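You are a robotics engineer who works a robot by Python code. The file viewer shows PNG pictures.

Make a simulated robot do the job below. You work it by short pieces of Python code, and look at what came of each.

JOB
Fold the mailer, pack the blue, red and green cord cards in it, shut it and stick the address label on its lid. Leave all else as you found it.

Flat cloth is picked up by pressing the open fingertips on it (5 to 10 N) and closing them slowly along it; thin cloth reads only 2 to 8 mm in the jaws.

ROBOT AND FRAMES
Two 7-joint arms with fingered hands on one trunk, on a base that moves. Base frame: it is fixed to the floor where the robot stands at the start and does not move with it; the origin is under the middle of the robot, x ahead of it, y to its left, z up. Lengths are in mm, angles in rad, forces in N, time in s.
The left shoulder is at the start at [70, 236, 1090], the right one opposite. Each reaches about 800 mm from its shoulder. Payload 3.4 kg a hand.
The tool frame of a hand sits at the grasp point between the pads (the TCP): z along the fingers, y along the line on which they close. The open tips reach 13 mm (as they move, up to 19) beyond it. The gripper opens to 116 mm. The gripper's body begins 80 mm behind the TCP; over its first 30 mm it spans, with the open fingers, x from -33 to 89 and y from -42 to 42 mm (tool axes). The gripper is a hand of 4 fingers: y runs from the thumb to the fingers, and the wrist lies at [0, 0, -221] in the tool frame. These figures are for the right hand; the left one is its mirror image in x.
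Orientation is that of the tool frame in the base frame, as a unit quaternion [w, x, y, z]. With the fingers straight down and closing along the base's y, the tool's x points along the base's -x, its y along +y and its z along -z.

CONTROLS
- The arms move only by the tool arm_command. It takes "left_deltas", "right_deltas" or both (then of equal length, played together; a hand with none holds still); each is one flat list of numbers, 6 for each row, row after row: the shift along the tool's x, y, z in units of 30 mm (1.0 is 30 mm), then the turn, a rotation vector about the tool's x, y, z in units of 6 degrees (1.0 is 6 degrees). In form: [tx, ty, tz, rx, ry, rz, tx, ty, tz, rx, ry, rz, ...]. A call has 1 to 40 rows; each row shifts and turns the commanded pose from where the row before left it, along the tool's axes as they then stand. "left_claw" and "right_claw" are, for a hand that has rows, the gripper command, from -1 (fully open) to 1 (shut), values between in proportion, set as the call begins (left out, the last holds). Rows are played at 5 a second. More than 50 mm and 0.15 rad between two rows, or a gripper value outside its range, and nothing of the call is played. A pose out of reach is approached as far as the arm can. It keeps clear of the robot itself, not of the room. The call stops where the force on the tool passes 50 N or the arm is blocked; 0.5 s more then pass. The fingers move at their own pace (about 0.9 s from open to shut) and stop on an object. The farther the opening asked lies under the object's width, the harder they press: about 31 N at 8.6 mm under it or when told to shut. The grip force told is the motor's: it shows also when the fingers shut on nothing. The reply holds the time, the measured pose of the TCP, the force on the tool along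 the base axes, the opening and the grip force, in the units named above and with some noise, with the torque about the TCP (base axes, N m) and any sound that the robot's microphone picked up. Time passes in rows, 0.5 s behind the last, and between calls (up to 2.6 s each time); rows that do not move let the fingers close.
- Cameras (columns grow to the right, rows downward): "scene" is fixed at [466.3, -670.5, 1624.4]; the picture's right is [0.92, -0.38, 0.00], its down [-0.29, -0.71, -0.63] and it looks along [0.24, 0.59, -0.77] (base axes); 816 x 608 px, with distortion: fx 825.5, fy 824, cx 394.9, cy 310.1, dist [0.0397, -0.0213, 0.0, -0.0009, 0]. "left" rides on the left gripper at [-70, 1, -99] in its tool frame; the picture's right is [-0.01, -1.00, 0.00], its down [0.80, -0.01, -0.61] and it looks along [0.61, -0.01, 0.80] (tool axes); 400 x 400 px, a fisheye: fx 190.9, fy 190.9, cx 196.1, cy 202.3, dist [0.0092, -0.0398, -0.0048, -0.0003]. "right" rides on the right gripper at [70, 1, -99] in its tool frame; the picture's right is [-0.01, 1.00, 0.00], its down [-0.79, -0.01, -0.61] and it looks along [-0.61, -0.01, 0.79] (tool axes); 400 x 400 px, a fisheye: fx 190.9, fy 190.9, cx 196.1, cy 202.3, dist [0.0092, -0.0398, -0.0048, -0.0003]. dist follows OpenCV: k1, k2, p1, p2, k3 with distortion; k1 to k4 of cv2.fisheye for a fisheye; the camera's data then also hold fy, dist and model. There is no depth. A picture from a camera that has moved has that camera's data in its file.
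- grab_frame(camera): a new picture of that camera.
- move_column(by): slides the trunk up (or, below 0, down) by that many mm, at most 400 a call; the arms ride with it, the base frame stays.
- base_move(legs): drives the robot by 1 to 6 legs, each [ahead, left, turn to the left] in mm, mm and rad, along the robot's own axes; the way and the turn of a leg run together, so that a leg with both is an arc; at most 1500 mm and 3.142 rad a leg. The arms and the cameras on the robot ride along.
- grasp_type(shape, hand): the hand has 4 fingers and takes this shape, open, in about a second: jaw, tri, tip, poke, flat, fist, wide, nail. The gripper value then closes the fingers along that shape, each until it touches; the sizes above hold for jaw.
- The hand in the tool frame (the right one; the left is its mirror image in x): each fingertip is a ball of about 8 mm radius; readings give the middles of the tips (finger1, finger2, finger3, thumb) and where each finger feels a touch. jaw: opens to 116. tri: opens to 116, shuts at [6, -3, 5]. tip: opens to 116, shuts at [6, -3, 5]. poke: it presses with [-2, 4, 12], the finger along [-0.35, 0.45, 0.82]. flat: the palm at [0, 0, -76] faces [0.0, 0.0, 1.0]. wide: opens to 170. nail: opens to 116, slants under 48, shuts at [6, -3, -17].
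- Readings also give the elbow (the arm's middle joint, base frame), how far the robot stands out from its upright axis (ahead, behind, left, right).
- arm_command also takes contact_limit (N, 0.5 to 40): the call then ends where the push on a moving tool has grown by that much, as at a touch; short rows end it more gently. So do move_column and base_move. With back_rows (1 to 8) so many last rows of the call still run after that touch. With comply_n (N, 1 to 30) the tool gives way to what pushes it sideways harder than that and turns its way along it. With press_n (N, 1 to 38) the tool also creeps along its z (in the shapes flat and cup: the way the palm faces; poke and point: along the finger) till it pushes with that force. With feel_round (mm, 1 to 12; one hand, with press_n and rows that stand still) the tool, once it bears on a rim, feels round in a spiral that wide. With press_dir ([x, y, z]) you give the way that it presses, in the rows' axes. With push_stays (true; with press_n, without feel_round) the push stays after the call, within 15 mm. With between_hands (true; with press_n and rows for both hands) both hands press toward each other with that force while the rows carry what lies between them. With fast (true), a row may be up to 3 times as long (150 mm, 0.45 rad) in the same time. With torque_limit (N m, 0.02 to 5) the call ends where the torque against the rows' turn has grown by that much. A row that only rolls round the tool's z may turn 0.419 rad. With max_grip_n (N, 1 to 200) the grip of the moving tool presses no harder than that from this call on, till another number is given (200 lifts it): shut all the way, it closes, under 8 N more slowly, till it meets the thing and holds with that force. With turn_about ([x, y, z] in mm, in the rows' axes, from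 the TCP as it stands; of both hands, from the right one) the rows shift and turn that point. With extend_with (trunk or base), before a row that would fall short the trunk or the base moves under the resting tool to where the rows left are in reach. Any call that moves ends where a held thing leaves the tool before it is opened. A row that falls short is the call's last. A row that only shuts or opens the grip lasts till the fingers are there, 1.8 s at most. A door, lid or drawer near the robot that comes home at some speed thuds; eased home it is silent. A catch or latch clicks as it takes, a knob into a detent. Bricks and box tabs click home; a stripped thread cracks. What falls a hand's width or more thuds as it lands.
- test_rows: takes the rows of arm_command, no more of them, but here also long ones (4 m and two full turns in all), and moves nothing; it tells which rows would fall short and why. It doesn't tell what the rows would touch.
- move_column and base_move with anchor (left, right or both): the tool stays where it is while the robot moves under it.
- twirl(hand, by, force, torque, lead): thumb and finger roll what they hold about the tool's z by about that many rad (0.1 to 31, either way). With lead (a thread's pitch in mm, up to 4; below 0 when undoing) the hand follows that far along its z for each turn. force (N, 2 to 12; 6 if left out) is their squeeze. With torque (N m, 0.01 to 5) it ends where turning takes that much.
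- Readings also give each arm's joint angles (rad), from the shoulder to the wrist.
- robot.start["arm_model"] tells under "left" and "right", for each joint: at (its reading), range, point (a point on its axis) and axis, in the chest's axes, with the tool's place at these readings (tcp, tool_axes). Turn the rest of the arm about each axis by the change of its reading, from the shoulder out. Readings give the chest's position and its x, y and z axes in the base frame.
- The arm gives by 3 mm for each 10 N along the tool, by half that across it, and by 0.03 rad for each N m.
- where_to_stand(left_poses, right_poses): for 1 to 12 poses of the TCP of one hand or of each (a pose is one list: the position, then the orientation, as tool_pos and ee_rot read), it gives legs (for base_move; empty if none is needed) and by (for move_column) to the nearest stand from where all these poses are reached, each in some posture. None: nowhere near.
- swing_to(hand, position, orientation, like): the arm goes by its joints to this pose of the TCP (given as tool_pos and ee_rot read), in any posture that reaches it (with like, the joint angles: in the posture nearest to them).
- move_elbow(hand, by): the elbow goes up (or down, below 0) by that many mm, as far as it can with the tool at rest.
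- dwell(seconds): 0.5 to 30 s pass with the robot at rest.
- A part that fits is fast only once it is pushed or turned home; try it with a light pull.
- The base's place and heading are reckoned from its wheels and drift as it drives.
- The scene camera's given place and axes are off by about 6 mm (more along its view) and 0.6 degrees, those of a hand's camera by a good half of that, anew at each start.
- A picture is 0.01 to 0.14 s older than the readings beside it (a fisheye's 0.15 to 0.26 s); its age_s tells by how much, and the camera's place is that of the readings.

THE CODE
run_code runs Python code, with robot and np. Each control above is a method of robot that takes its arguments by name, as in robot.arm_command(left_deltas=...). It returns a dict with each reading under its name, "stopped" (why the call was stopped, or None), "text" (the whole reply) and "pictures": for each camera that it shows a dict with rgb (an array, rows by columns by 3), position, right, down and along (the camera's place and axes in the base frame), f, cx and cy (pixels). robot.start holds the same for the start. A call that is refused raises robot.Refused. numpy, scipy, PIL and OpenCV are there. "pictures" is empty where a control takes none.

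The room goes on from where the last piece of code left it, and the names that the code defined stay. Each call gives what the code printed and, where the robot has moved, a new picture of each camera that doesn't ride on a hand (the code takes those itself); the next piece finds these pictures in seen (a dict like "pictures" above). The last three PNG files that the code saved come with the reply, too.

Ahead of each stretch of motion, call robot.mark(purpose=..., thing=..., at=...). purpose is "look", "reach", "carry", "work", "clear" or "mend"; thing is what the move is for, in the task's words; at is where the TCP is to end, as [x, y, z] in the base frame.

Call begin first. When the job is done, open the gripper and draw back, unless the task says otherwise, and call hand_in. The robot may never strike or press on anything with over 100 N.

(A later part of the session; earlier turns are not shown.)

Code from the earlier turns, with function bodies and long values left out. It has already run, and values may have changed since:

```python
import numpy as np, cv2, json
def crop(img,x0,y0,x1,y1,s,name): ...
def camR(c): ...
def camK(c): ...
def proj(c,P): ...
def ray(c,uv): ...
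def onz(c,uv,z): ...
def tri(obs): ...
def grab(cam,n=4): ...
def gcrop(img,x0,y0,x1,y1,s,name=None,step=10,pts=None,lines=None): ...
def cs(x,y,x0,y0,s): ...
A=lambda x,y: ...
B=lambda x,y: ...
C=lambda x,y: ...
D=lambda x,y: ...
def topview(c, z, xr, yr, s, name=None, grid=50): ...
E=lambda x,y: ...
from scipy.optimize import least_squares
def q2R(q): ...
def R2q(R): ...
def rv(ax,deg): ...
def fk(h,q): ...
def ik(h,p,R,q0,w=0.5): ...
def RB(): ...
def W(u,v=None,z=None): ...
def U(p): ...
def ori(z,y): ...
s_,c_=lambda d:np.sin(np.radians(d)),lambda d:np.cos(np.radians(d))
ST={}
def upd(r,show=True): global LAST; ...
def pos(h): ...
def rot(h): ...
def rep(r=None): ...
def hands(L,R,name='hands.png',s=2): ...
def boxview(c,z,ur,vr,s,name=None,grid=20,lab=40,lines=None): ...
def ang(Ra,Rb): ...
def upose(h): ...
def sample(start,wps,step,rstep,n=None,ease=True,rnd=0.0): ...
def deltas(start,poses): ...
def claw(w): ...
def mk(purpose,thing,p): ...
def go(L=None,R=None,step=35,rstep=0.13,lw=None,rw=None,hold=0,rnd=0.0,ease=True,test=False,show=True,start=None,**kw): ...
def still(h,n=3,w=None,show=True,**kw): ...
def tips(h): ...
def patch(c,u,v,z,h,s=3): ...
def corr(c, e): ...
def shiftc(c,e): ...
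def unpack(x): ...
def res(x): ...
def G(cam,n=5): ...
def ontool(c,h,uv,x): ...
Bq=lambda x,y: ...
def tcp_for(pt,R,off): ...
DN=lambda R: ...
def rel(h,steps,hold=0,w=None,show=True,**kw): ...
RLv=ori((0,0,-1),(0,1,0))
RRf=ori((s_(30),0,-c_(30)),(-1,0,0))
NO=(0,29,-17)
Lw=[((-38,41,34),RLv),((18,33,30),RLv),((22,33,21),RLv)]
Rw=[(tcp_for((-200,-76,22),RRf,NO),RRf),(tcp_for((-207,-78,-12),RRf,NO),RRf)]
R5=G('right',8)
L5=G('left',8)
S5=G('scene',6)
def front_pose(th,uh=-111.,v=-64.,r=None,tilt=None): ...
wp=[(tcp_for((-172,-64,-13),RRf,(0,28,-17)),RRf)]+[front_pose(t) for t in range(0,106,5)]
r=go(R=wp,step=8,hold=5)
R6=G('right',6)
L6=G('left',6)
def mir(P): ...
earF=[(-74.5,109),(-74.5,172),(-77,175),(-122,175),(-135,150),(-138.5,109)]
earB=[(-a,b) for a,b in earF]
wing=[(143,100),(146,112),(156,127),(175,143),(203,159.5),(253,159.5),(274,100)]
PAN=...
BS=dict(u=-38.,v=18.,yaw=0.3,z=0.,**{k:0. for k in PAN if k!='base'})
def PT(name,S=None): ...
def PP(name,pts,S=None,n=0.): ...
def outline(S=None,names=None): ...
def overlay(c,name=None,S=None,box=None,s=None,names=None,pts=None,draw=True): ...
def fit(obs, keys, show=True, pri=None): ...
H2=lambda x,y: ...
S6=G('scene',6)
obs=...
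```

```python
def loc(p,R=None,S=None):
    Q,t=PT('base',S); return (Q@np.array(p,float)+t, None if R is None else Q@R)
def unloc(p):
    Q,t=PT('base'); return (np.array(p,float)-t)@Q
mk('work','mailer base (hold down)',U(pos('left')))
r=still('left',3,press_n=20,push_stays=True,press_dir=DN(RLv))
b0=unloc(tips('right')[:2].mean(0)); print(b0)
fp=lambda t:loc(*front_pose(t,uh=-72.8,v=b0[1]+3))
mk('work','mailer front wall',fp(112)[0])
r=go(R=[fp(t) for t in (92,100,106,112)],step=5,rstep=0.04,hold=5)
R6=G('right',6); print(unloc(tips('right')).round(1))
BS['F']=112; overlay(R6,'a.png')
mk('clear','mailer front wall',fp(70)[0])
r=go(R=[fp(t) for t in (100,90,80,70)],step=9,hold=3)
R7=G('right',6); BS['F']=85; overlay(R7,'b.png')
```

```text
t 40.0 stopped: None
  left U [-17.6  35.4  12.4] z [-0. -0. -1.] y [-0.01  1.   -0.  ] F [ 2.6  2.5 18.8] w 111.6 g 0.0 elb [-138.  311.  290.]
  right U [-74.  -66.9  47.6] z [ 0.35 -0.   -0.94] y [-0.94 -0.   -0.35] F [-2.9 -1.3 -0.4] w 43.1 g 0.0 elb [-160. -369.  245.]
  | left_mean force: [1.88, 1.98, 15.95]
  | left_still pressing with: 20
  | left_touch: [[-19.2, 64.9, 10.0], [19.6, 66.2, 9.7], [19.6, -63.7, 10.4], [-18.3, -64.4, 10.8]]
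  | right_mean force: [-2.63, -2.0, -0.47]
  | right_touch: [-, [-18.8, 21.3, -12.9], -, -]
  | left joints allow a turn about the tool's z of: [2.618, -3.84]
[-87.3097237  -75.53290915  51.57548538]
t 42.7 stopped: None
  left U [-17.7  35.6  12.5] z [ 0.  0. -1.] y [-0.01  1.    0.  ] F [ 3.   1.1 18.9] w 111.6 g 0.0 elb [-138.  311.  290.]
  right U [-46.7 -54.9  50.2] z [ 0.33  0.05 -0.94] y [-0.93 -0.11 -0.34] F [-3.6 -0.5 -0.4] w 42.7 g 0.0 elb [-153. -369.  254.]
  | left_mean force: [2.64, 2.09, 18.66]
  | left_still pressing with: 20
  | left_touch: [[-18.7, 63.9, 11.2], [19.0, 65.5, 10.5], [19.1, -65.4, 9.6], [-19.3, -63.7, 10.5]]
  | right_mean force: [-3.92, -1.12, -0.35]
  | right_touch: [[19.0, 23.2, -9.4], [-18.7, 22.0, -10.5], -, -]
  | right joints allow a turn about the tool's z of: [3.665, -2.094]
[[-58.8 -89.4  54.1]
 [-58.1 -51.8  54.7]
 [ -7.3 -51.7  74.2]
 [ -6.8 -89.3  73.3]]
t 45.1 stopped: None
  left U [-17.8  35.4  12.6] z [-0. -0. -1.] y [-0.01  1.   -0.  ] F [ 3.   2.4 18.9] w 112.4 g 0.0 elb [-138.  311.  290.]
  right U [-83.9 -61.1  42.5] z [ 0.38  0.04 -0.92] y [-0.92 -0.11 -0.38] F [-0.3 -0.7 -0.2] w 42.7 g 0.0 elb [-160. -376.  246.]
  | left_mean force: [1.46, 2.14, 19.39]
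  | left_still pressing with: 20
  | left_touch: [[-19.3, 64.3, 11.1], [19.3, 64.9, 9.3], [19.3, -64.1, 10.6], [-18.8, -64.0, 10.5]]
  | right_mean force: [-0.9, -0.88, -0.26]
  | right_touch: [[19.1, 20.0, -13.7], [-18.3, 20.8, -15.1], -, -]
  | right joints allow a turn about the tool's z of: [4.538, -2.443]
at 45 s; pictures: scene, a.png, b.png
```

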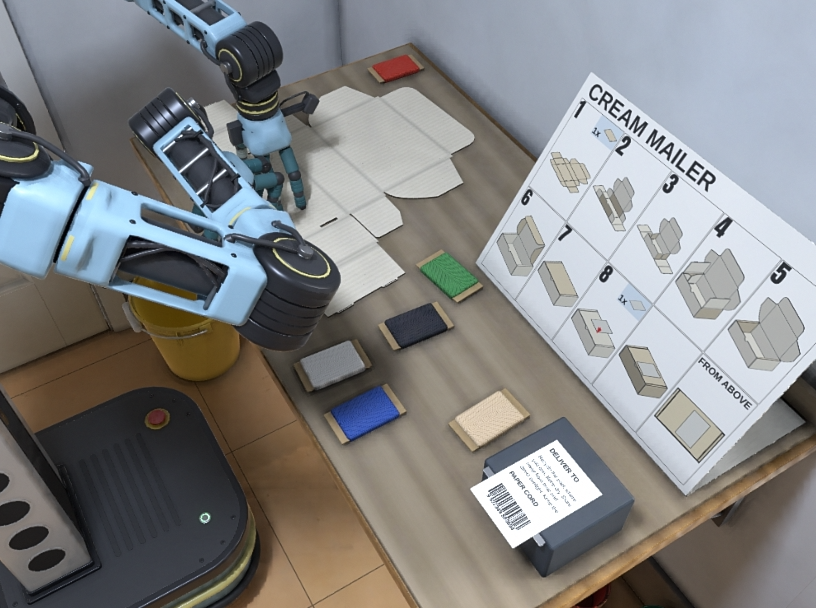

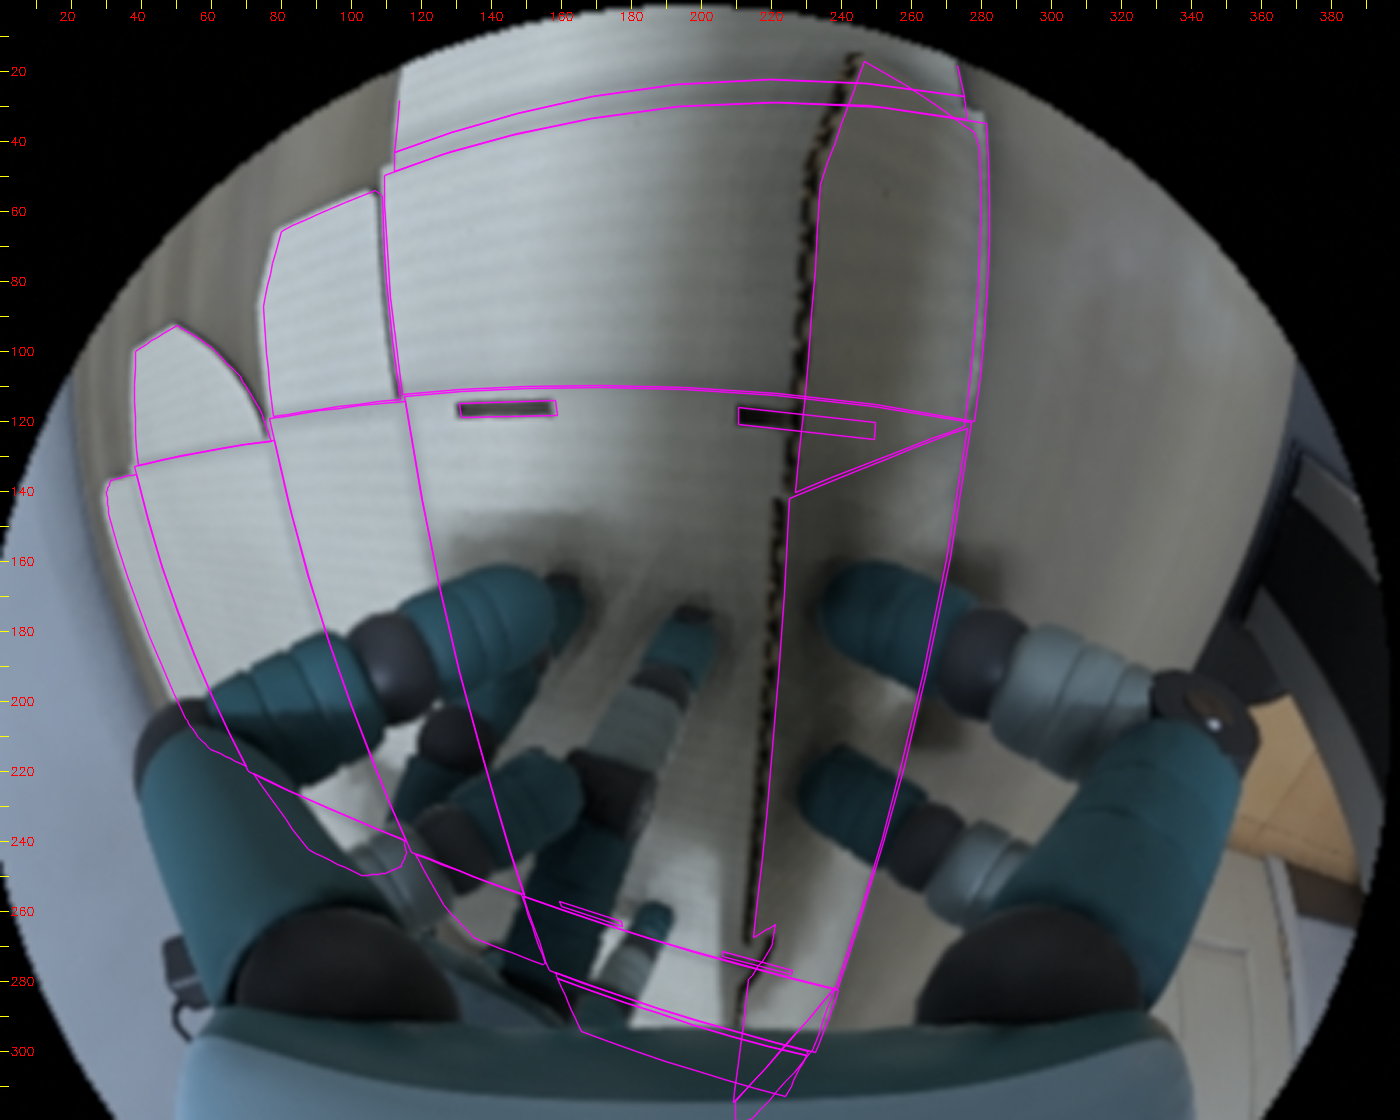

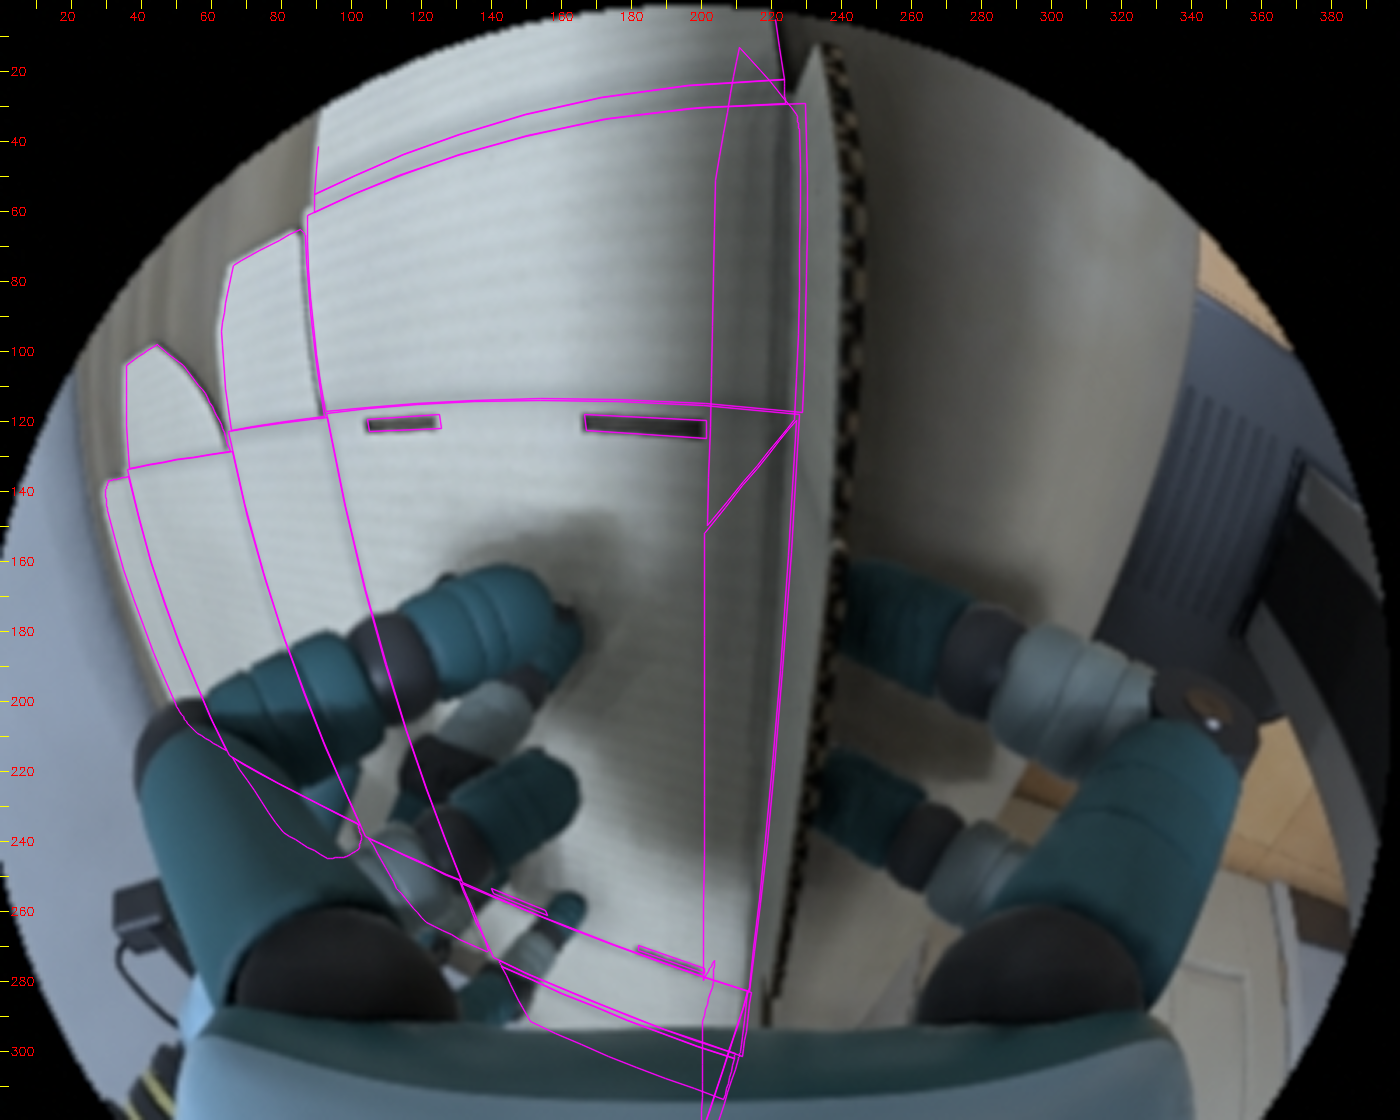

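```python
mk('clear','mailer front wall',fp(42)[0])
r=go(R=[fp(t) for t in (60,50,42)],step=9,hold=4)
R7=G('right',6); BS['F']=55; overlay(R7,'b.png'); print(unloc(tips('right')).round(1))
```

```text
t 47.2 stopped: None
  left U [-17.7  35.6  12.8] z [-0. -0. -1.] y [-0.01  1.   -0.  ] F [ 1.7  0.3 21.1] w 113.3 g 0.1 elb [-138.  311.  290.]
  right U [-104.7  -62.8   26.6] z [ 0.44  0.05 -0.9 ] y [-0.89 -0.11 -0.44] F [-0.2  0.1  0.3] w 42.7 g 0.2 elb [-173. -379.  235.]
  | left_mean force: [1.52, 1.5, 19.57]
  | left_still pressing with: 20
  | left_touch: [[-19.5, 64.0, 10.7], [19.1, 65.1, 11.5], [18.7, -63.8, 10.8], [-17.5, -63.8, 11.6]]
  | right_mean force: [0.13, -0.08, -0.15]
  | right joints allow a turn about the tool's z of: [4.712, -2.618]
[[-117.7  -90.2   27.3]
 [-116.9  -52.6   27.7]
 [ -68.5  -52.5   52.5]
 [ -68.1  -90.1   52. ]]
at 47 s; pictures: scene, b.png
```

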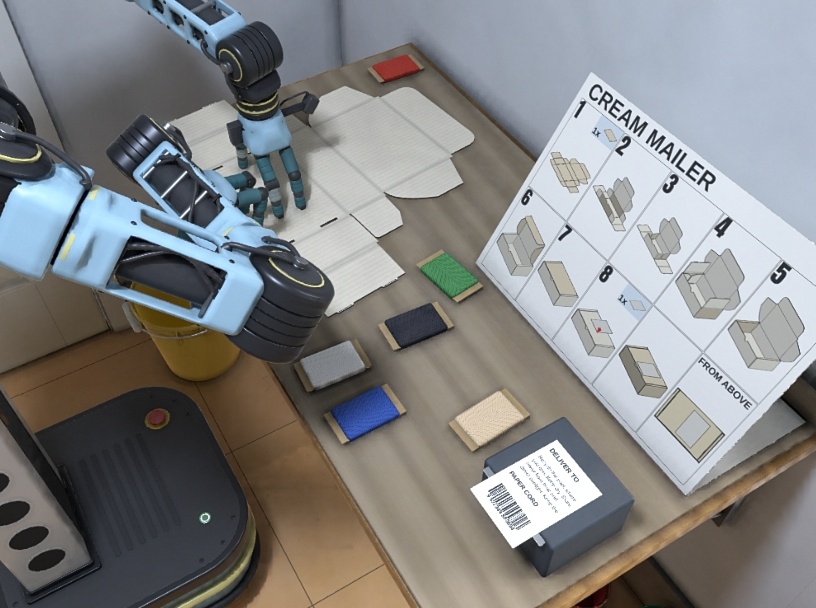

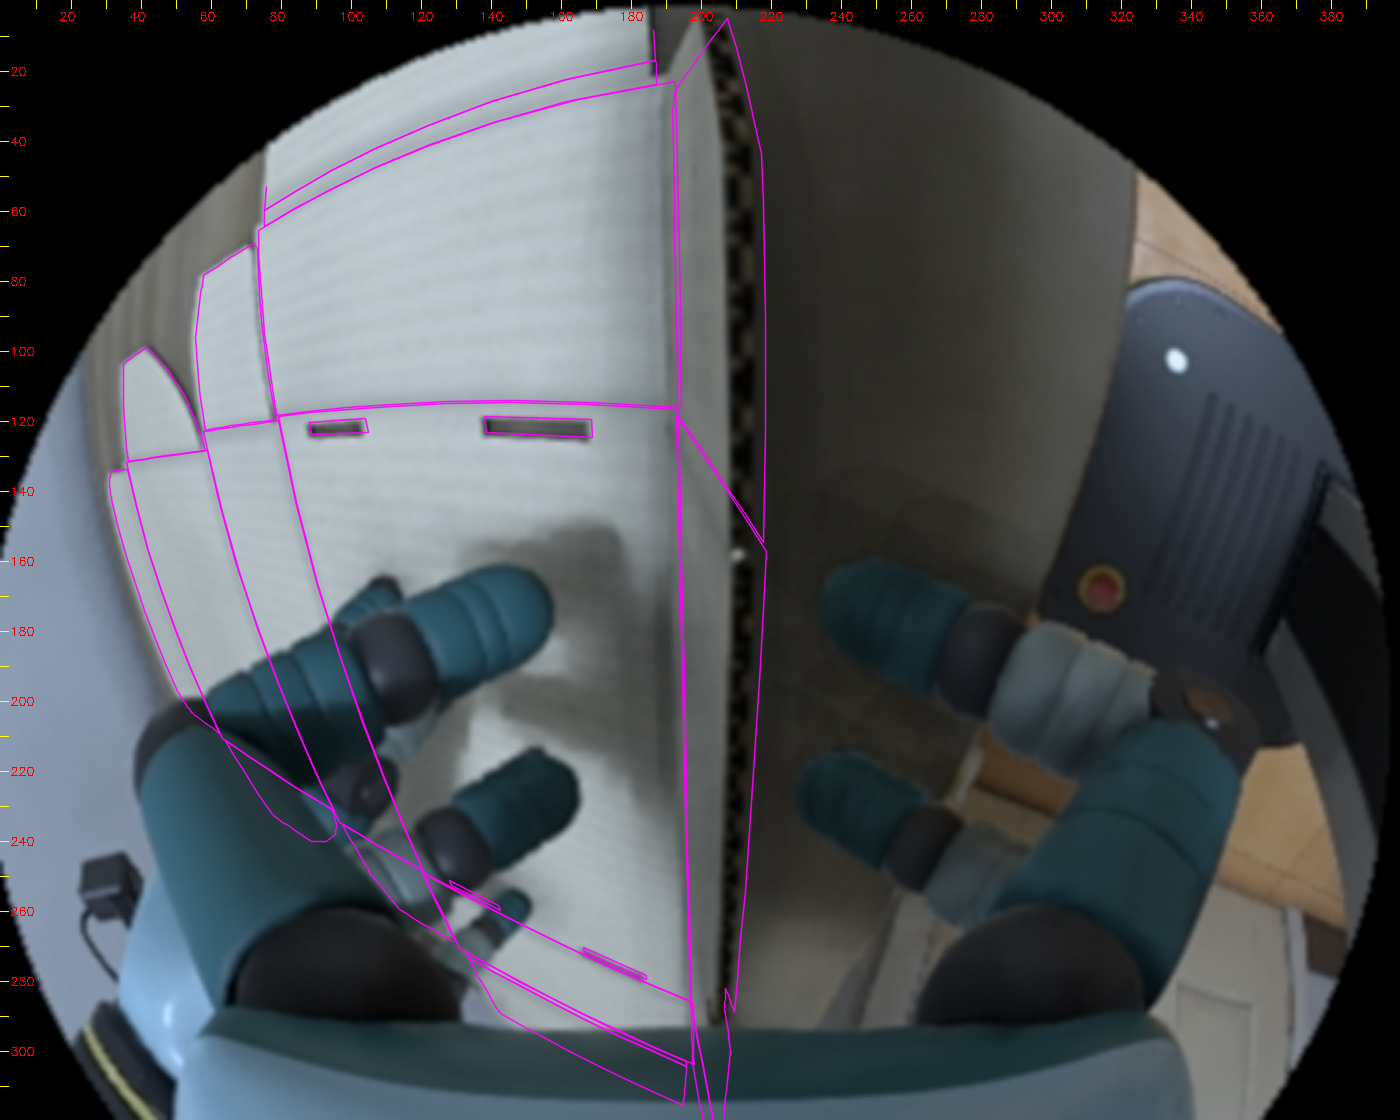

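```python
BS['F']=58.5
def LL(p,R): return loc(p,R)
pL=unloc(upose('left')[0]); print(pL)
mk('reach','mailer base (hold down)',loc((38,50,13))[0])
r=go(L=[LL(pL+(3,3,10),RLv),LL((36,48,23),RLv),LL((38,50,16),RLv)],step=14,rnd=0.3)
RLh=loc((0,0,0),RLv)[1]
mk('work','mailer base (hold down)',loc((38,50,13))[0])
r=still('left',3,press_n=20,push_stays=True,press_dir=DN(RLh))
fq=lambda t:loc(*front_pose(t,uh=-72.8,v=-72,r=61-0.15*max(t-58,0),tilt=np.interp(t,[42,100],[26,24])))
wp=[fq(t) for t in list(range(55,168,8))+[168]]
mk('work','mailer front wall',wp[-1][0])
r=go(R=wp,step=8,hold=5)
print(unloc(tips('right')).round(1))
R7=G('right',6); BS['F']=166; overlay(R7,'b.png')
```

```text
[11.60029251 15.66908045 12.8       ]
t 48.9 stopped: None
  left U [ 5.1 68.2 11.8] z [-0.01  0.   -1.  ] y [-0.12  0.99  0.  ] F [-2.2 -3.8 10.8] w 112.4 g 0.2 elb [-143.  329.  294.]
  right U [-105.   -63.6   26.8] z [ 0.44  0.05 -0.9 ] y [-0.89 -0.11 -0.44] F [-0.2 -0.3 -0.7] w 42.7 g 0.1 elb [-173. -379.  235.]
  | left_touch: [[-18.7, 63.7, 11.6], [18.8, 65.0, 11.0], [19.2, -64.0, 11.4], [-18.5, -64.0, 11.4]]
  | left joints allow a turn about the tool's z of: [2.618, -3.84]
t 50.1 stopped: None
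  left U [ 4.9 68.3 10.4] z [-0. -0. -1.] y [-0.12  0.99 -0.  ] F [-1.8 -4.2 20.6] w 110.3 g 0.0 elb [-144.  329.  292.]
  right U [-105.3  -63.8   26.9] z [ 0.44  0.05 -0.9 ] y [-0.89 -0.11 -0.44] F [ 0.2  0.3 -0.3] w 42.7 g 0.0 elb [-173. -379.  235.]
  | left_mean force: [-1.3, -3.79, 16.37]
  | left_still pressing with: 20
  | left_touch: [[-19.1, 67.0, 10.0], [17.7, 66.0, 10.1], [18.5, -65.2, 10.2], [-18.9, -67.4, 9.9]]
  | right_mean force: [0.03, 0.01, -0.16]
  | left joints allow a turn about the tool's z of: [2.618, -3.84]
t 54.9 stopped: None
  left U [ 4.9 69.3 12.8] z [ 0. -0. -1.] y [-0.12  0.99 -0.  ] F [ 6.8  0.3 18.5] w 111.8 g 0.1 elb [-146.  329.  292.]
  right U [-25.1 -51.6  30.5] z [ 0.38  0.06 -0.92] y [-0.91 -0.12 -0.39] F [-13.1  -8.8  42.1] w 42.0 g 0.0 elb [-155. -359.  249.]
  | left_mean force: [6.39, 1.35, 18.77]
  | left_still pressing with: 20
  | left_touch: [[-18.4, 66.2, 10.8], [19.1, 66.7, 10.5], [19.2, -64.4, 10.7], [-18.1, -64.0, 11.3]]
  | right_mean force: [-15.23, -10.81, 35.62]
  | right_touch: [[18.7, 25.1, -7.5], [-18.8, 24.7, -6.9], -, -]
  | right joints allow a turn about the tool's z of: [4.363, -2.094]
[[-35.1 -89.6  35.3]
 [-36.7 -51.1  34.8]
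 [ 13.1 -50.9  55.5]
 [ 14.  -88.5  54.7]]
at 55 s; pictures: scene, b.png
```

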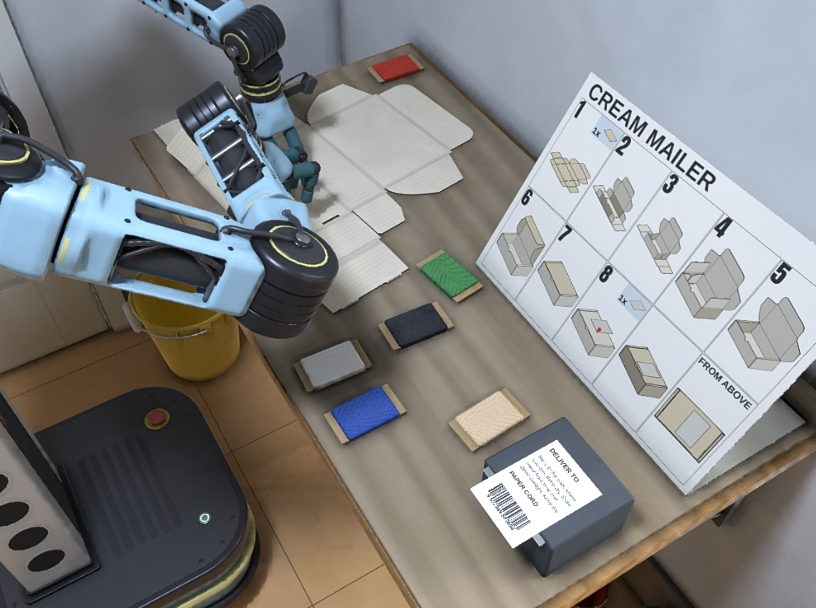

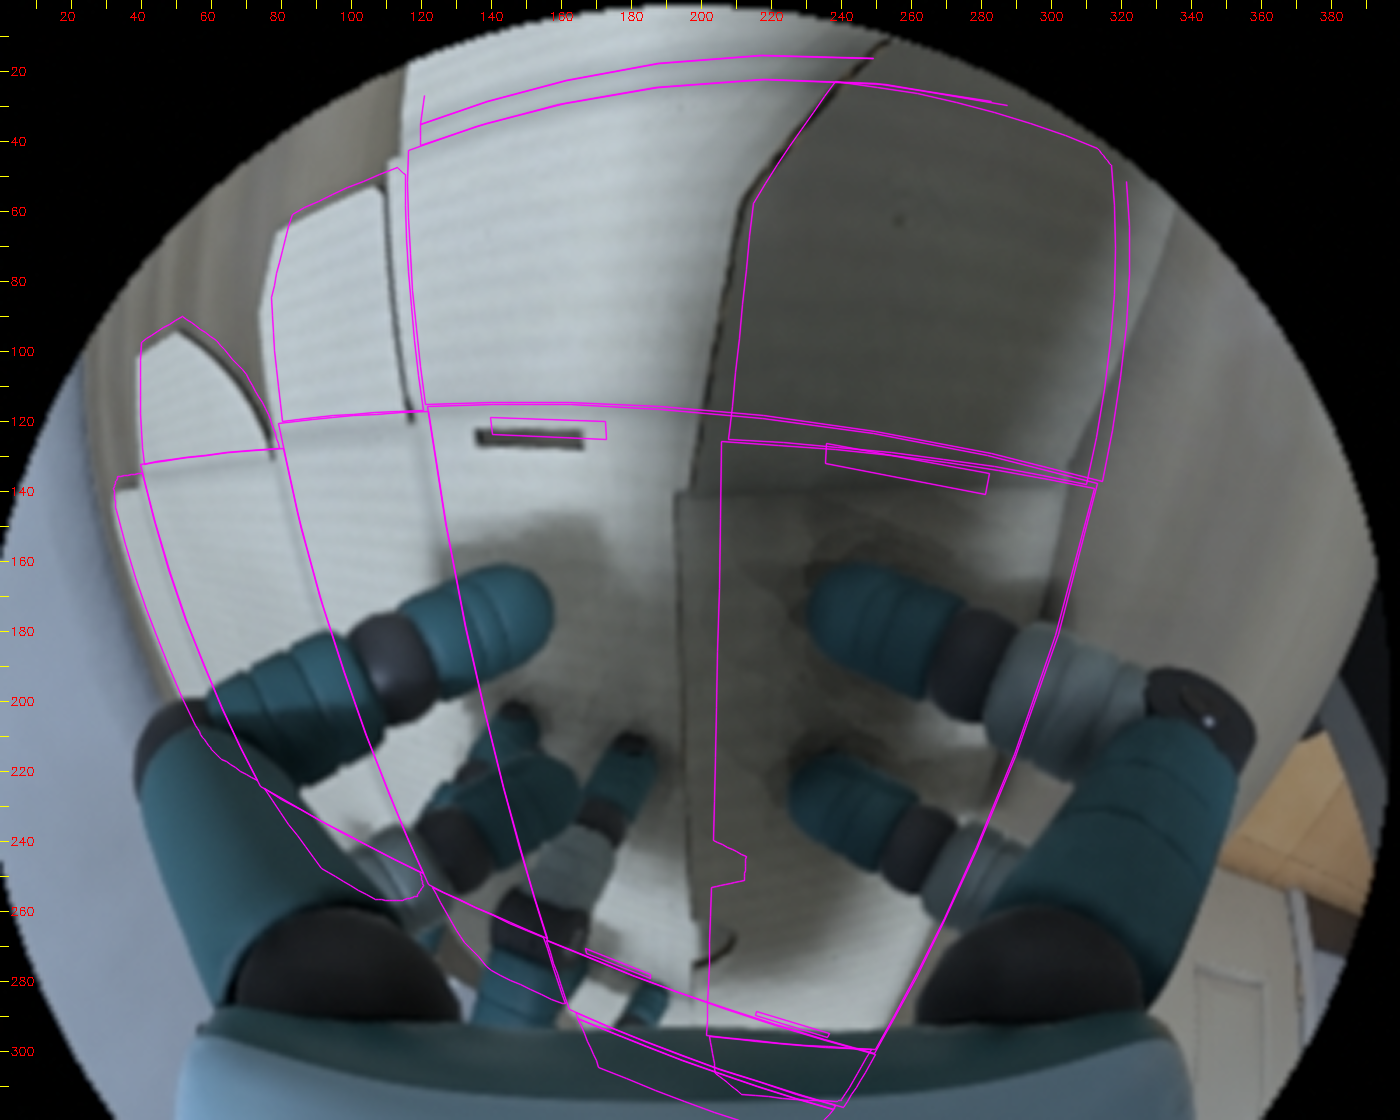

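```python
O=lambda x,y:cs(x,y,0,0,3.5)
S7=G('scene',4)
fit([(R7,O(529,439),'base',(37.8,-104.8)),(R7,O(411,422),'base',(73,-109)),(R7,O(273,458),'base',(142,-101)),(R7,O(674,491),'F',(-139.7,-108.5)),(S7,(331,218),'base',(37.8,-104.8))],['u','v','yaw','F'])
fq=lambda t:loc(*front_pose(t,uh=-72.8,v=-72,r=61-0.15*max(t-58,0),tilt=np.interp(t,[42,100],[26,24])))
wp=[fq(t) for t in (140,125,110,95,80,68)]
mk('clear','mailer front wall',wp[-1][0])
r=go(R=wp,step=12,hold=3)
print(unloc(tips('right')).round(1))
R7=G('right',6); BS['F']=80; overlay(R7,'b.png')
```

```text
{'u': -21.3, 'v': 23.1, 'yaw': 7.1, 'F': 150.7} [1.7 0.8 0.4 0.7 1.6]
t 57.9 stopped: None
  left U [ 5.7 69.6 12.8] z [-0.  0. -1.] y [-0.12  0.99  0.  ] F [-1.3 -0.4 21.4] w 112.3 g 0.1 elb [-143.  332.  293.]
  right U [-73.5 -56.9  28.5] z [ 0.44  0.04 -0.9 ] y [-0.89 -0.1  -0.44] F [0.1 1.3 0.2] w 42.5 g 0.0 elb [-165. -372.  239.]
  | left_mean force: [-0.68, -0.7, 20.0]
  | left_still pressing with: 20
  | left_touch: [[-18.7, 66.7, 9.9], [18.2, 65.8, 10.6], [20.0, -63.2, 11.0], [-19.6, -65.6, 10.7]]
  | right_mean force: [-0.2, 0.24, 0.03]
  | right joints allow a turn about the tool's z of: [4.538, -2.443]
[[-92.8 -91.4  29.6]
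 [-92.  -52.8  29.6]
 [-43.5 -53.9  54.4]
 [-43.5 -91.5  54. ]]
at 58 s; pictures: scene, b.png
```

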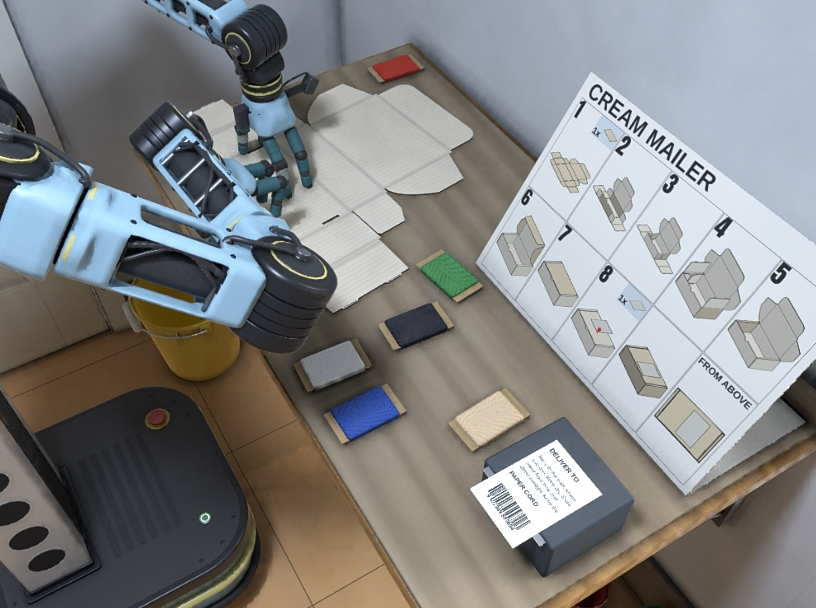

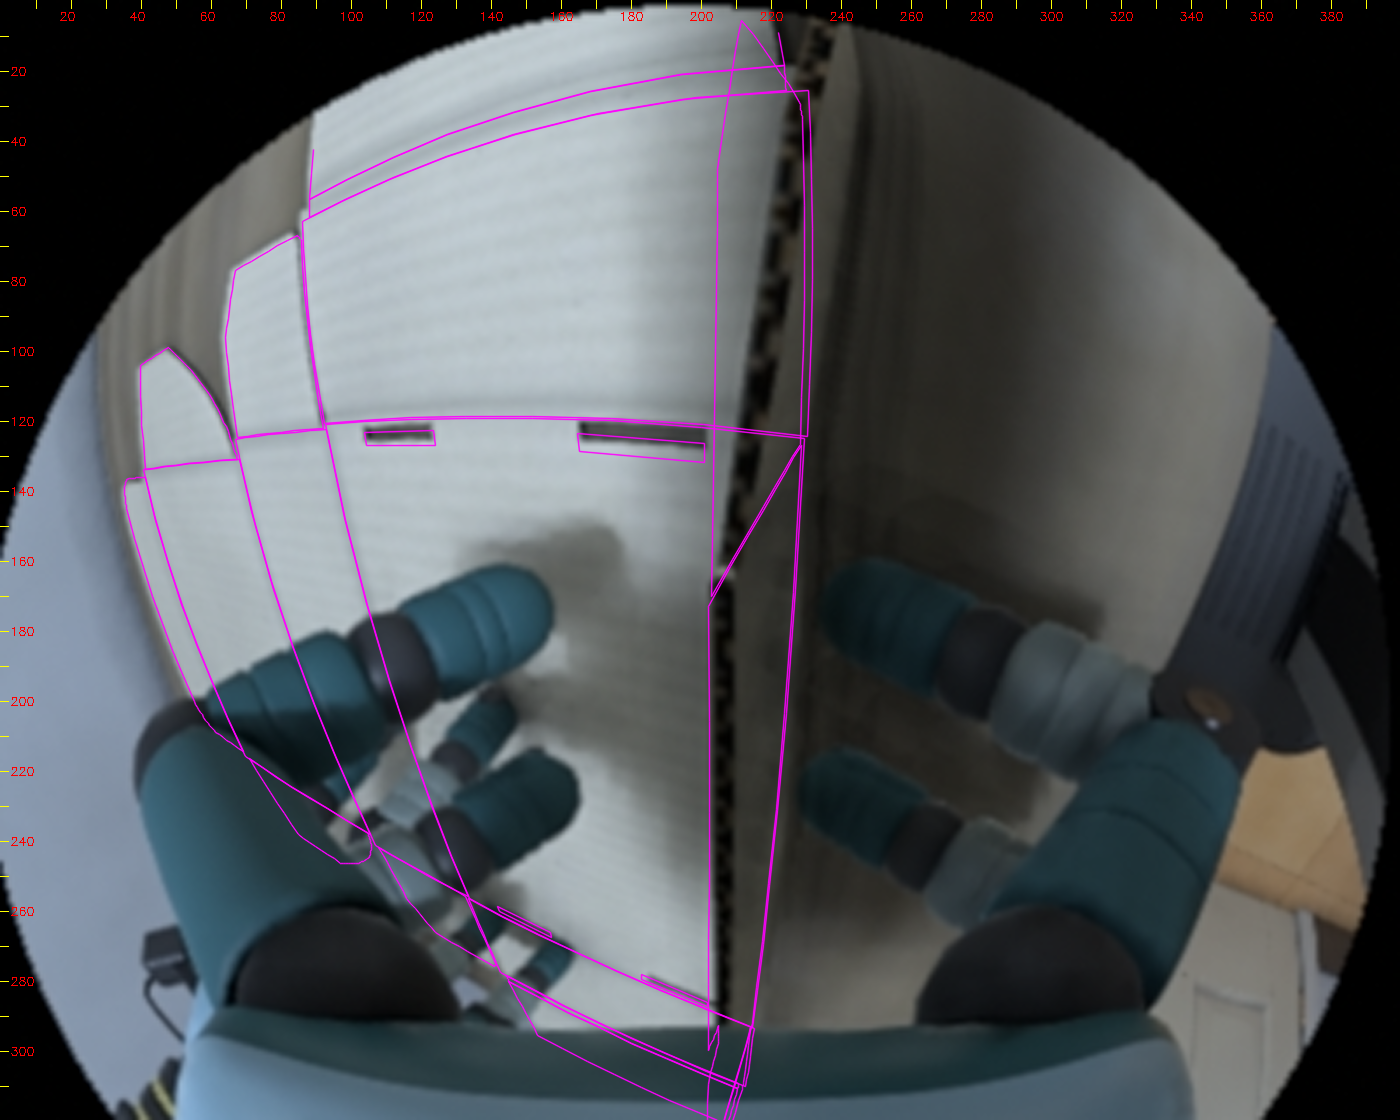

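```python
BS['F']=78.5; BS['eFR']=-6; BS['v']=22.3; BS['u']=-21.5
def upose(h,cmd=True):
    p,R=U(pos(h)),RB().T@rot(h)
    if cmd:
        F=RB().T@np.array(ST.get(h+'_wrist_force',[0,0,0]),float)
        if np.linalg.norm(F)>2.5: p=p-R@((R.T@F)*np.array([.15,.15,.3]))
    return p,R
def tips(h):
    p,R=upose(h,False); return p+np.array(ST[h+'_fingertips'])@R.T
def finger2d(w,nail=False):
    ty=w/2+8
    if nail and w<=48: tip=np.array([ty,-17.]); sl=45
    else: tip=np.array([ty,5.]); sl=np.interp(w,[0,44,80,116],[35,24,12,-10])
    dip=tip+19.4*np.array([s_(sl),-c_(sl)]); m=np.array([27.,-77]); d=np.linalg.norm(dip-m); e=(dip-m)/d
    l1,l2=45.3,27.6; x=(d*d+l1*l1-l2*l2)/(2*d); hh=np.sqrt(max(l1*l1-x*x,0))
    return m,m+x*e+hh*np.array([e[1],-e[0]]),dip,tip
def parts(h,w,nail=False):
    sx=1 if h=='right' else -1; out=[]
    J=finger2d(w,nail)
    for nm,x,sy in(('f1',19,1),('f2',-19,1),('f3',-19,-1),('th',19,-1)):
        P=[np.array([sx*x,sy*j[0],j[1]]) for j in J]
        out+=[(nm+'p','c',P[0],P[1],11),(nm+'m','c',P[1],P[2],9.5),(nm+'d','c',P[2],P[3],8)]
    out+=[('body','b',np.array([0,0,-105.]),np.array([33,42,29.]),0),('cam','c',np.array([sx*74,0,-103.]),np.array([sx*74,0,-104.]),17),
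      ('brk','c',np.array([sx*30,0,-125.]),np.array([sx*72,0,-112.]),9),('bbox','b',np.array([-sx*43,0,-130.]),np.array([14,22,20.]),0),
      ('neck','c',np.array([0,0,-160.]),np.array([0,0,-180.]),38),('wrist','c',np.array([0,0,-221.]),np.array([0,0,-222.]),66)]
    return out
def sdf(part,X):
    _,k,a,b,r=part
    if k=='b':
        q=np.abs(X-a)-b; return np.linalg.norm(np.maximum(q,0),axis=1)+np.minimum(q.max(1),0)
    t=np.clip((X-a)@(b-a)/((b-a)@(b-a)),0,1); return np.linalg.norm(X-a-t[:,None]*(b-a),axis=1)-r
GRID={}
for k,v in PAN.items():
    poly=np.array(v[3],np.float32); lo=poly.min(0); hi=poly.max(0)
    g=[(a,b) for a in np.arange(lo[0],hi[0],4) for b in np.arange(lo[1],hi[1],4) if cv2.pointPolygonTest(poly,(float(a),float(b)),False)>0]
    for a,b in zip(poly,np.roll(poly,-1,0)): g+=[tuple(x) for x in np.linspace(a,b,int(np.linalg.norm(b-a)/3)+2)]
    GRID[k]=np.array(g,float)
TAB=np.array([(u,v,-1.) for u in np.arange(-161,368,6) for v in np.arange(260,-720,-6)])
def cloud(S): 
    d={k:PP(k,GRID[k],S) for k in PAN}; d['table']=TAB; return d
def clear(h,pose,w,S=None,nail=False,thr=4,C=None,extra=None):
    p,R=pose; C=C or cloud(S or BS); out=[]
    if extra: C=dict(C,**extra)
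    for k,X in C.items():
        X=X[np.linalg.norm(X-(p-R[:,2]*130),axis=1)<200]
        if not len(X): continue
        Y=(X-p)@R; best={}
        for pt in parts(h,w,nail):
            d=sdf(pt,Y).min()-(0 if k=='table' else 0.9)
            if d<thr: out.append((round(float(d),1),k,pt[0]))
    return sorted(out)
def handpts(h,pose,w,nail=False):
    p,R=pose; P=[];r=[]
    for nm,k,a,b,rr in parts(h,w,nail):
        if k=='c':
            for t in np.linspace(0,1,4): P.append(a+t*(b-a)); r.append(rr)
        else:
            for i in(-1,0,1):
                for j in(-1,0,1):
                    for l in(-1,0,1): P.append(a+b*np.array([i,j,l])); r.append(0)
    return p+np.array(P)@R.T,np.array(r)
def hh(pl,wl,pr,wr,nl=False,nr=False):
    P,r=handpts('left',pl,wl,nl); Y=(P-pr[0])@pr[1]
    return min((round(float((sdf(pt,Y)-r).min()),1),pt[0]) for pt in parts('right',wr,nr))
def chest(): return np.array(ST['chest position']),np.array(ST['chest axes']).T
def armchk(h,poses,dz=0,du=0,q=None,show=True):
    cp,cR=chest(); cp=cp+RB()@np.array([du,0,dz]); q=np.array(ST[h+'_joint angles'] if q is None else q)
    for p,R in poses:
        q,e=ik(h,cR.T@(W(p)-cp),cR.T@RB()@R,q); J=fk(h,q)[2]@cR.T+cp
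        if show: print('  e',round(e,1),q.round(2),'elb',U(J[3]).round(),'wr',U(J[5]).round())
    return q
# check the hand model against the scene picture
S8=G('scene',4); Ls=[]
for h,w,n in(('left',112,False),('right',42.5,True)):
    p,R=upose(h,False)
    for nm,k,a,b,rr in parts(h,w,n):
        if k=='c' and rr<15: Ls.append(proj(S8,W(p+np.array([a,b])@R.T)))
        elif k=='c':
            c0=W(p+R@a); t=np.linspace(0,6.3,30); Ls.append(proj(S8,c0+rr*(np.outer(np.cos(t),S8['right'])+np.outer(np.sin(t),S8['down']))))
        else:
            for z in(-1,1): Ls.append(proj(S8,W(p+(a+b*np.array([(1,1,z),(1,-1,z),(-1,-1,z),(-1,1,z),(1,1,z)]))@R.T)))
gcrop(S8['rgb'],110,0,360,250,5,'a.png',lines=Ls)
```

```text
at 58 s; pictures: a.png
```

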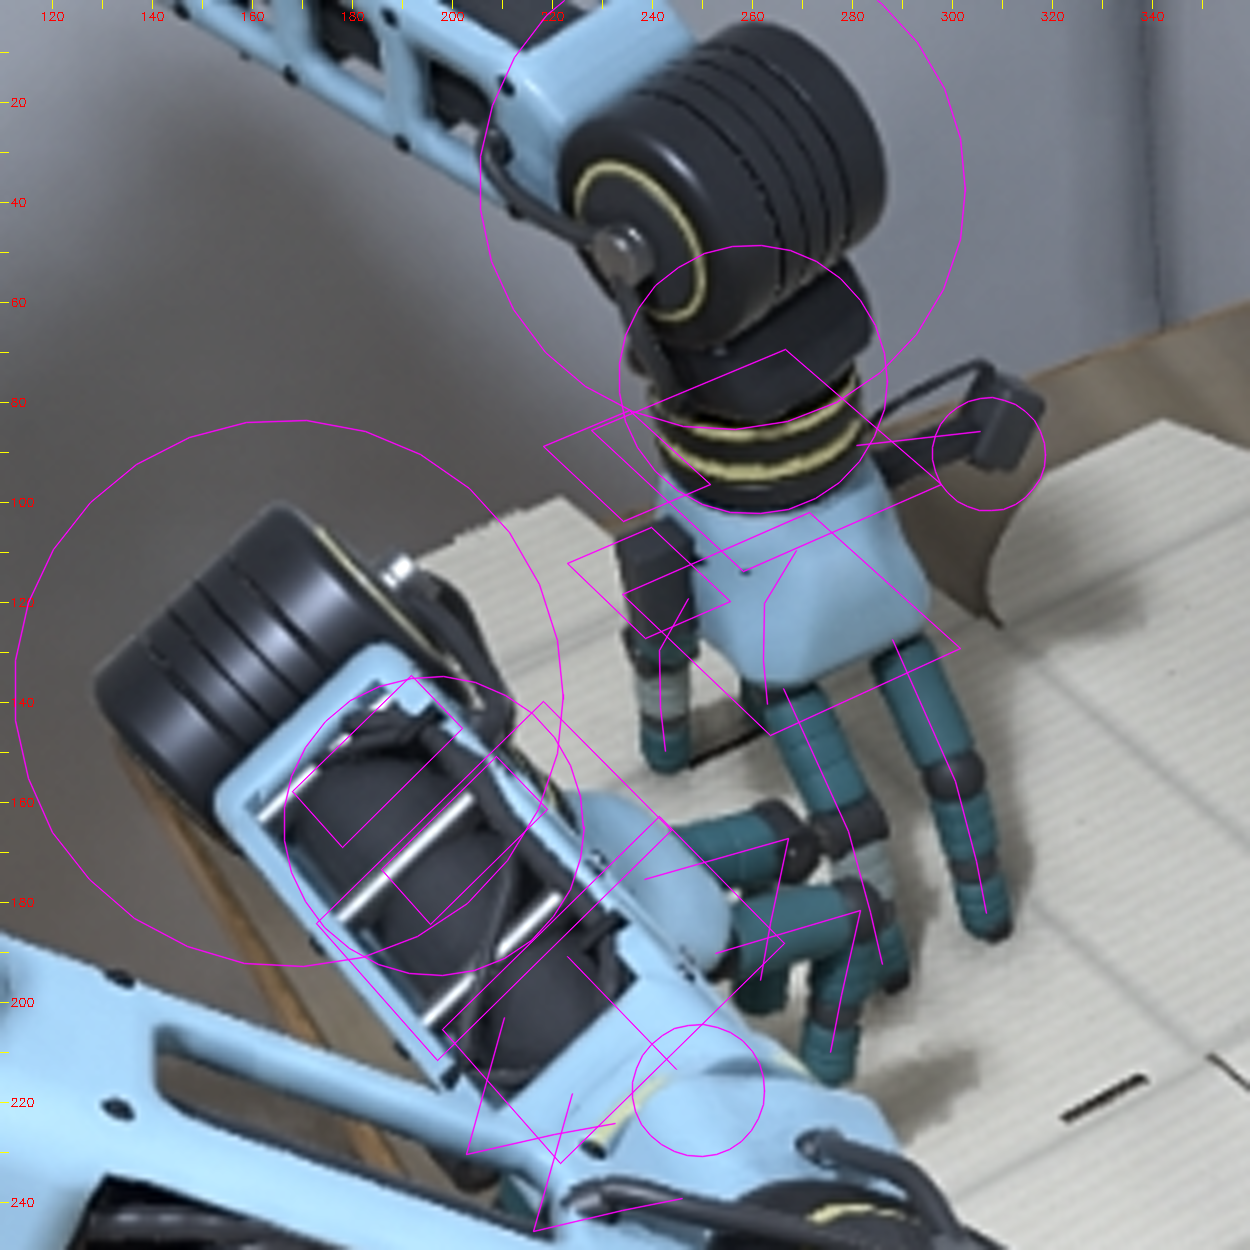

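```python
def parts(h,w,nail=False):
    sx=1 if h=='right' else -1; out=[]
    J=finger2d(w,nail)
    for nm,x,sy in(('f1',19,1),('f2',-19,1),('f3',-19,-1),('th',19,-1)):
        P=[np.array([sx*x,sy*j[0],j[1]]) for j in J]
        out+=[(nm+'p','c',P[0],P[1],10.5),(nm+'m','c',P[1],P[2],9.5),(nm+'d','c',P[2],P[3],8)]
    out+=[('body','b',np.array([0,0,-103.]),np.array([32,41,27.]),0),('cam','c',np.array([sx*76,0,-105.]),np.array([sx*76,0,-106.]),15),
      ('brk','c',np.array([sx*30,0,-118.]),np.array([sx*72,0,-112.]),8),('bbox','b',np.array([-sx*41,0,-103.]),np.array([10,15,17.]),0),
      ('neck','c',np.array([0,0,-150.]),np.array([0,0,-185.]),33),('wrist','c',np.array([0,0,-221.]),np.array([0,0,-222.]),52)]
    return out
BS['pit']=0.
_PT=PT
def PT(name,S=None):
    S=S or BS
    if name=='base':
        R=rv((0,0,1),S['yaw']); t=np.array([S['u'],S['v'],S['z']]); Q=rv((0,-1,0),S.get('pit',0.)); h=np.array([-72.8,0,0])
        return R@Q,t+R@(h-Q@h)
    par,hp,ax,_=PAN[name]; R,t=PT(par,S); Q=rv((ax[0],ax[1],0),S[name]); h=np.array([hp[0],hp[1],0.])
    return R@Q,t+R@(h-Q@h)
def loc(p,R=None,S=None):
    S=S or BS; Q=rv((0,0,1),S['yaw']); return (Q@np.array(p,float)+np.array([S['u'],S['v'],0]), None if R is None else Q@R)
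def unloc(p): return (np.array(p,float)-np.array([BS['u'],BS['v'],0]))@rv((0,0,1),BS['yaw'])
def st(**k): return dict(BS,**k)
LT=(-19,-66,5)
def backpose(th,b=93,tilt=None,r=None):
    roll=np.interp(th,[60.7,100,150],[0,52,100]); tilt=np.interp(th,[60,90],[10,4]) if tilt is None else tilt
    r=r or np.interp(th,[60.7,100,150],[60,58,57])
    R=rv((-1,0,0),0)@ori((0,-1,0),(1,0,0)); R=rv((1,0,0),tilt)@rv((0,-1,0),roll)@R
    pt=np.array([72.8+r*c_(th)+9*s_(th),b,r*s_(th)-9*c_(th)])
    return loc(tcp_for(pt,R,LT),R)
print(backpose(60.7))
for pit in(15,20,25):
    S=st(pit=pit,B=-10,lid=-6,F=50); print(pit,[clear('left',backpose(60.7,b),116,S,thr=3)[:4] for b in (190,140,93)])
for th in(60.7,70,85,100,120,135,150):
    print(th,clear('left',backpose(th),116,st(B=th,lid=-3),thr=5))
def holdpose(a=-35,b=-20,tau=33,w=112):
    R=ori((s_(tau),0,-c_(tau)),(0,-1,0))   # camera toward the robot
    lo=min([(19,0,5),(-19,0,5)],key=lambda t:(R@np.array(t))[2])
    return loc(tcp_for((a,b,8.5),R,lo),R)
for sgn in(1,-1):
    R=ori((s_(33),0,-c_(33)),(0,sgn,0)); print(sgn,R[:,0].round(2))
for dz in(0,-90):
    print(dz); armchk('left',[loc((120,230,150),rv((1,0,0),45)@ori((0,-1,0),(1,0,0)))]+[backpose(60.7,190),backpose(60.7),backpose(100),backpose(150)],dz=dz)
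```

```text
(array([140.60378959, 144.52836117,  30.0565677 ]), array([[-0.0212382 ,  0.9922791 ,  0.12219301],
       [ 0.16991918,  0.12402497, -0.97762226],
       [-0.98522912,  0.        , -0.17124132]]))
15 [[], [(-2.8, 'wL', 'f1d'), (-2.2, 'eBL', 'thd'), (-1.0, 'wL', 'f1m'), (-0.7, 'eBL', 'thm')], [(-3.8, 'table', 'bbox'), (-2.4, 'lid', 'f1d'), (-2.1, 'B', 'thd'), (-1.6, 'wL', 'f1d')]]
20 [[], [(-4.2, 'eBL', 'thm'), (-1.5, 'eBL', 'thd'), (2.8, 'eBL', 'thp')], [(-7.1, 'eBL', 'thp'), (-5.8, 'eBL', 'thm'), (-3.8, 'table', 'bbox'), (-3.7, 'wL', 'f1p')]]
25 [[], [], [(-3.8, 'table', 'bbox')]]
60.7 [(-3.8, 'table', 'bbox'), (-0.0, 'eBL', 'thm'), (0.2, 'B', 'thd'), (0.5, 'B', 'thm'), (1.2, 'eBL', 'thd'), (2.6, 'lid', 'thd'), (2.7, 'wL', 'thm'), (3.6, 'table', 'f2d'), (3.7, 'table', 'f3d'), (3.7, 'wL', 'thd')]
70 [(0.2, 'B', 'thd'), (0.7, 'eBL', 'thm'), (1.1, 'B', 'thm'), (1.7, 'eBL', 'thd'), (3.1, 'lid', 'thd'), (3.6, 'wL', 'thm'), (4.3, 'wL', 'thd')]
85 [(0.3, 'B', 'thd'), (1.2, 'eBL', 'thm'), (1.6, 'B', 'thm'), (2.2, 'eBL', 'thd'), (3.9, 'lid', 'thd'), (5.0, 'wL', 'thm')]
100 [(0.4, 'B', 'thd'), (1.4, 'eBL', 'thm'), (1.8, 'B', 'thm'), (2.3, 'eBL', 'thd'), (4.5, 'lid', 'thd')]
120 [(0.4, 'B', 'thd'), (1.9, 'eBL', 'thm'), (2.3, 'B', 'thm'), (2.7, 'eBL', 'thd'), (4.9, 'lid', 'thd')]
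135 [(0.3, 'B', 'thd'), (2.2, 'eBL', 'thm'), (2.6, 'B', 'thm'), (2.9, 'eBL', 'thd')]
150 [(0.3, 'B', 'thd'), (2.5, 'eBL', 'thm'), (2.8, 'B', 'thm'), (3.1, 'eBL', 'thd')]
1 [-0.84  0.   -0.54]
-1 [0.84 0.   0.54]
0
  e 0.0 [ 0.85  1.09 -0.82  1.39 -1.13  1.39 -2.91] elb [-254.  445.  306.] wr [ 50. 421. 307.]
  e 77.5 [ 0.47  0.43  0.06  0.99 -1.57  1.56 -3.  ] elb [-237.  328.  179.] wr [ 49. 423. 137.]
  e 62.1 [ 0.49  0.33 -0.09  1.02 -1.57  1.42 -3.  ] elb [-227.  297.  172.] wr [ 72. 338. 127.]
  e 0.0 [ 1.19  0.75 -1.93  0.98 -2.86 -1.24 -1.58] elb [-177.  380.  298.] wr [ 65. 352. 115.]
  e 0.0 [ 1.24  1.05 -2.01  1.53 -2.86 -1.01 -2.57] elb [-229.  437.  325.] wr [-26. 338. 120.]
-90
  e 0.0 [ 1.01  1.11 -0.78  1.44 -1.11  1.53 -2.75] elb [-247.  449.  241.] wr [ 50. 421. 307.]
  e 41.0 [ 0.59  0.41  0.17  0.98 -1.57  1.73 -3.  ] elb [-213.  326.  106.] wr [ 69. 441. 100.]
  e 26.1 [ 0.59  0.29  0.03  1.03 -1.57  1.59 -3.  ] elb [-205.  292.   96.] wr [ 94. 353.  90.]
  e 114.9 [ 0.31  0.6  -0.13  1.88 -1.57  1.18 -3.  ] elb [-278.  363.   89.] wr [ -7. 296. 212.]
  e 0.0 [ 1.63  1.19 -2.21  1.77 -2.86 -0.94 -2.42] elb [-251.  457.  288.] wr [-26. 338. 120.]
at 58 s; pictures: none, as the robot has not moved
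```

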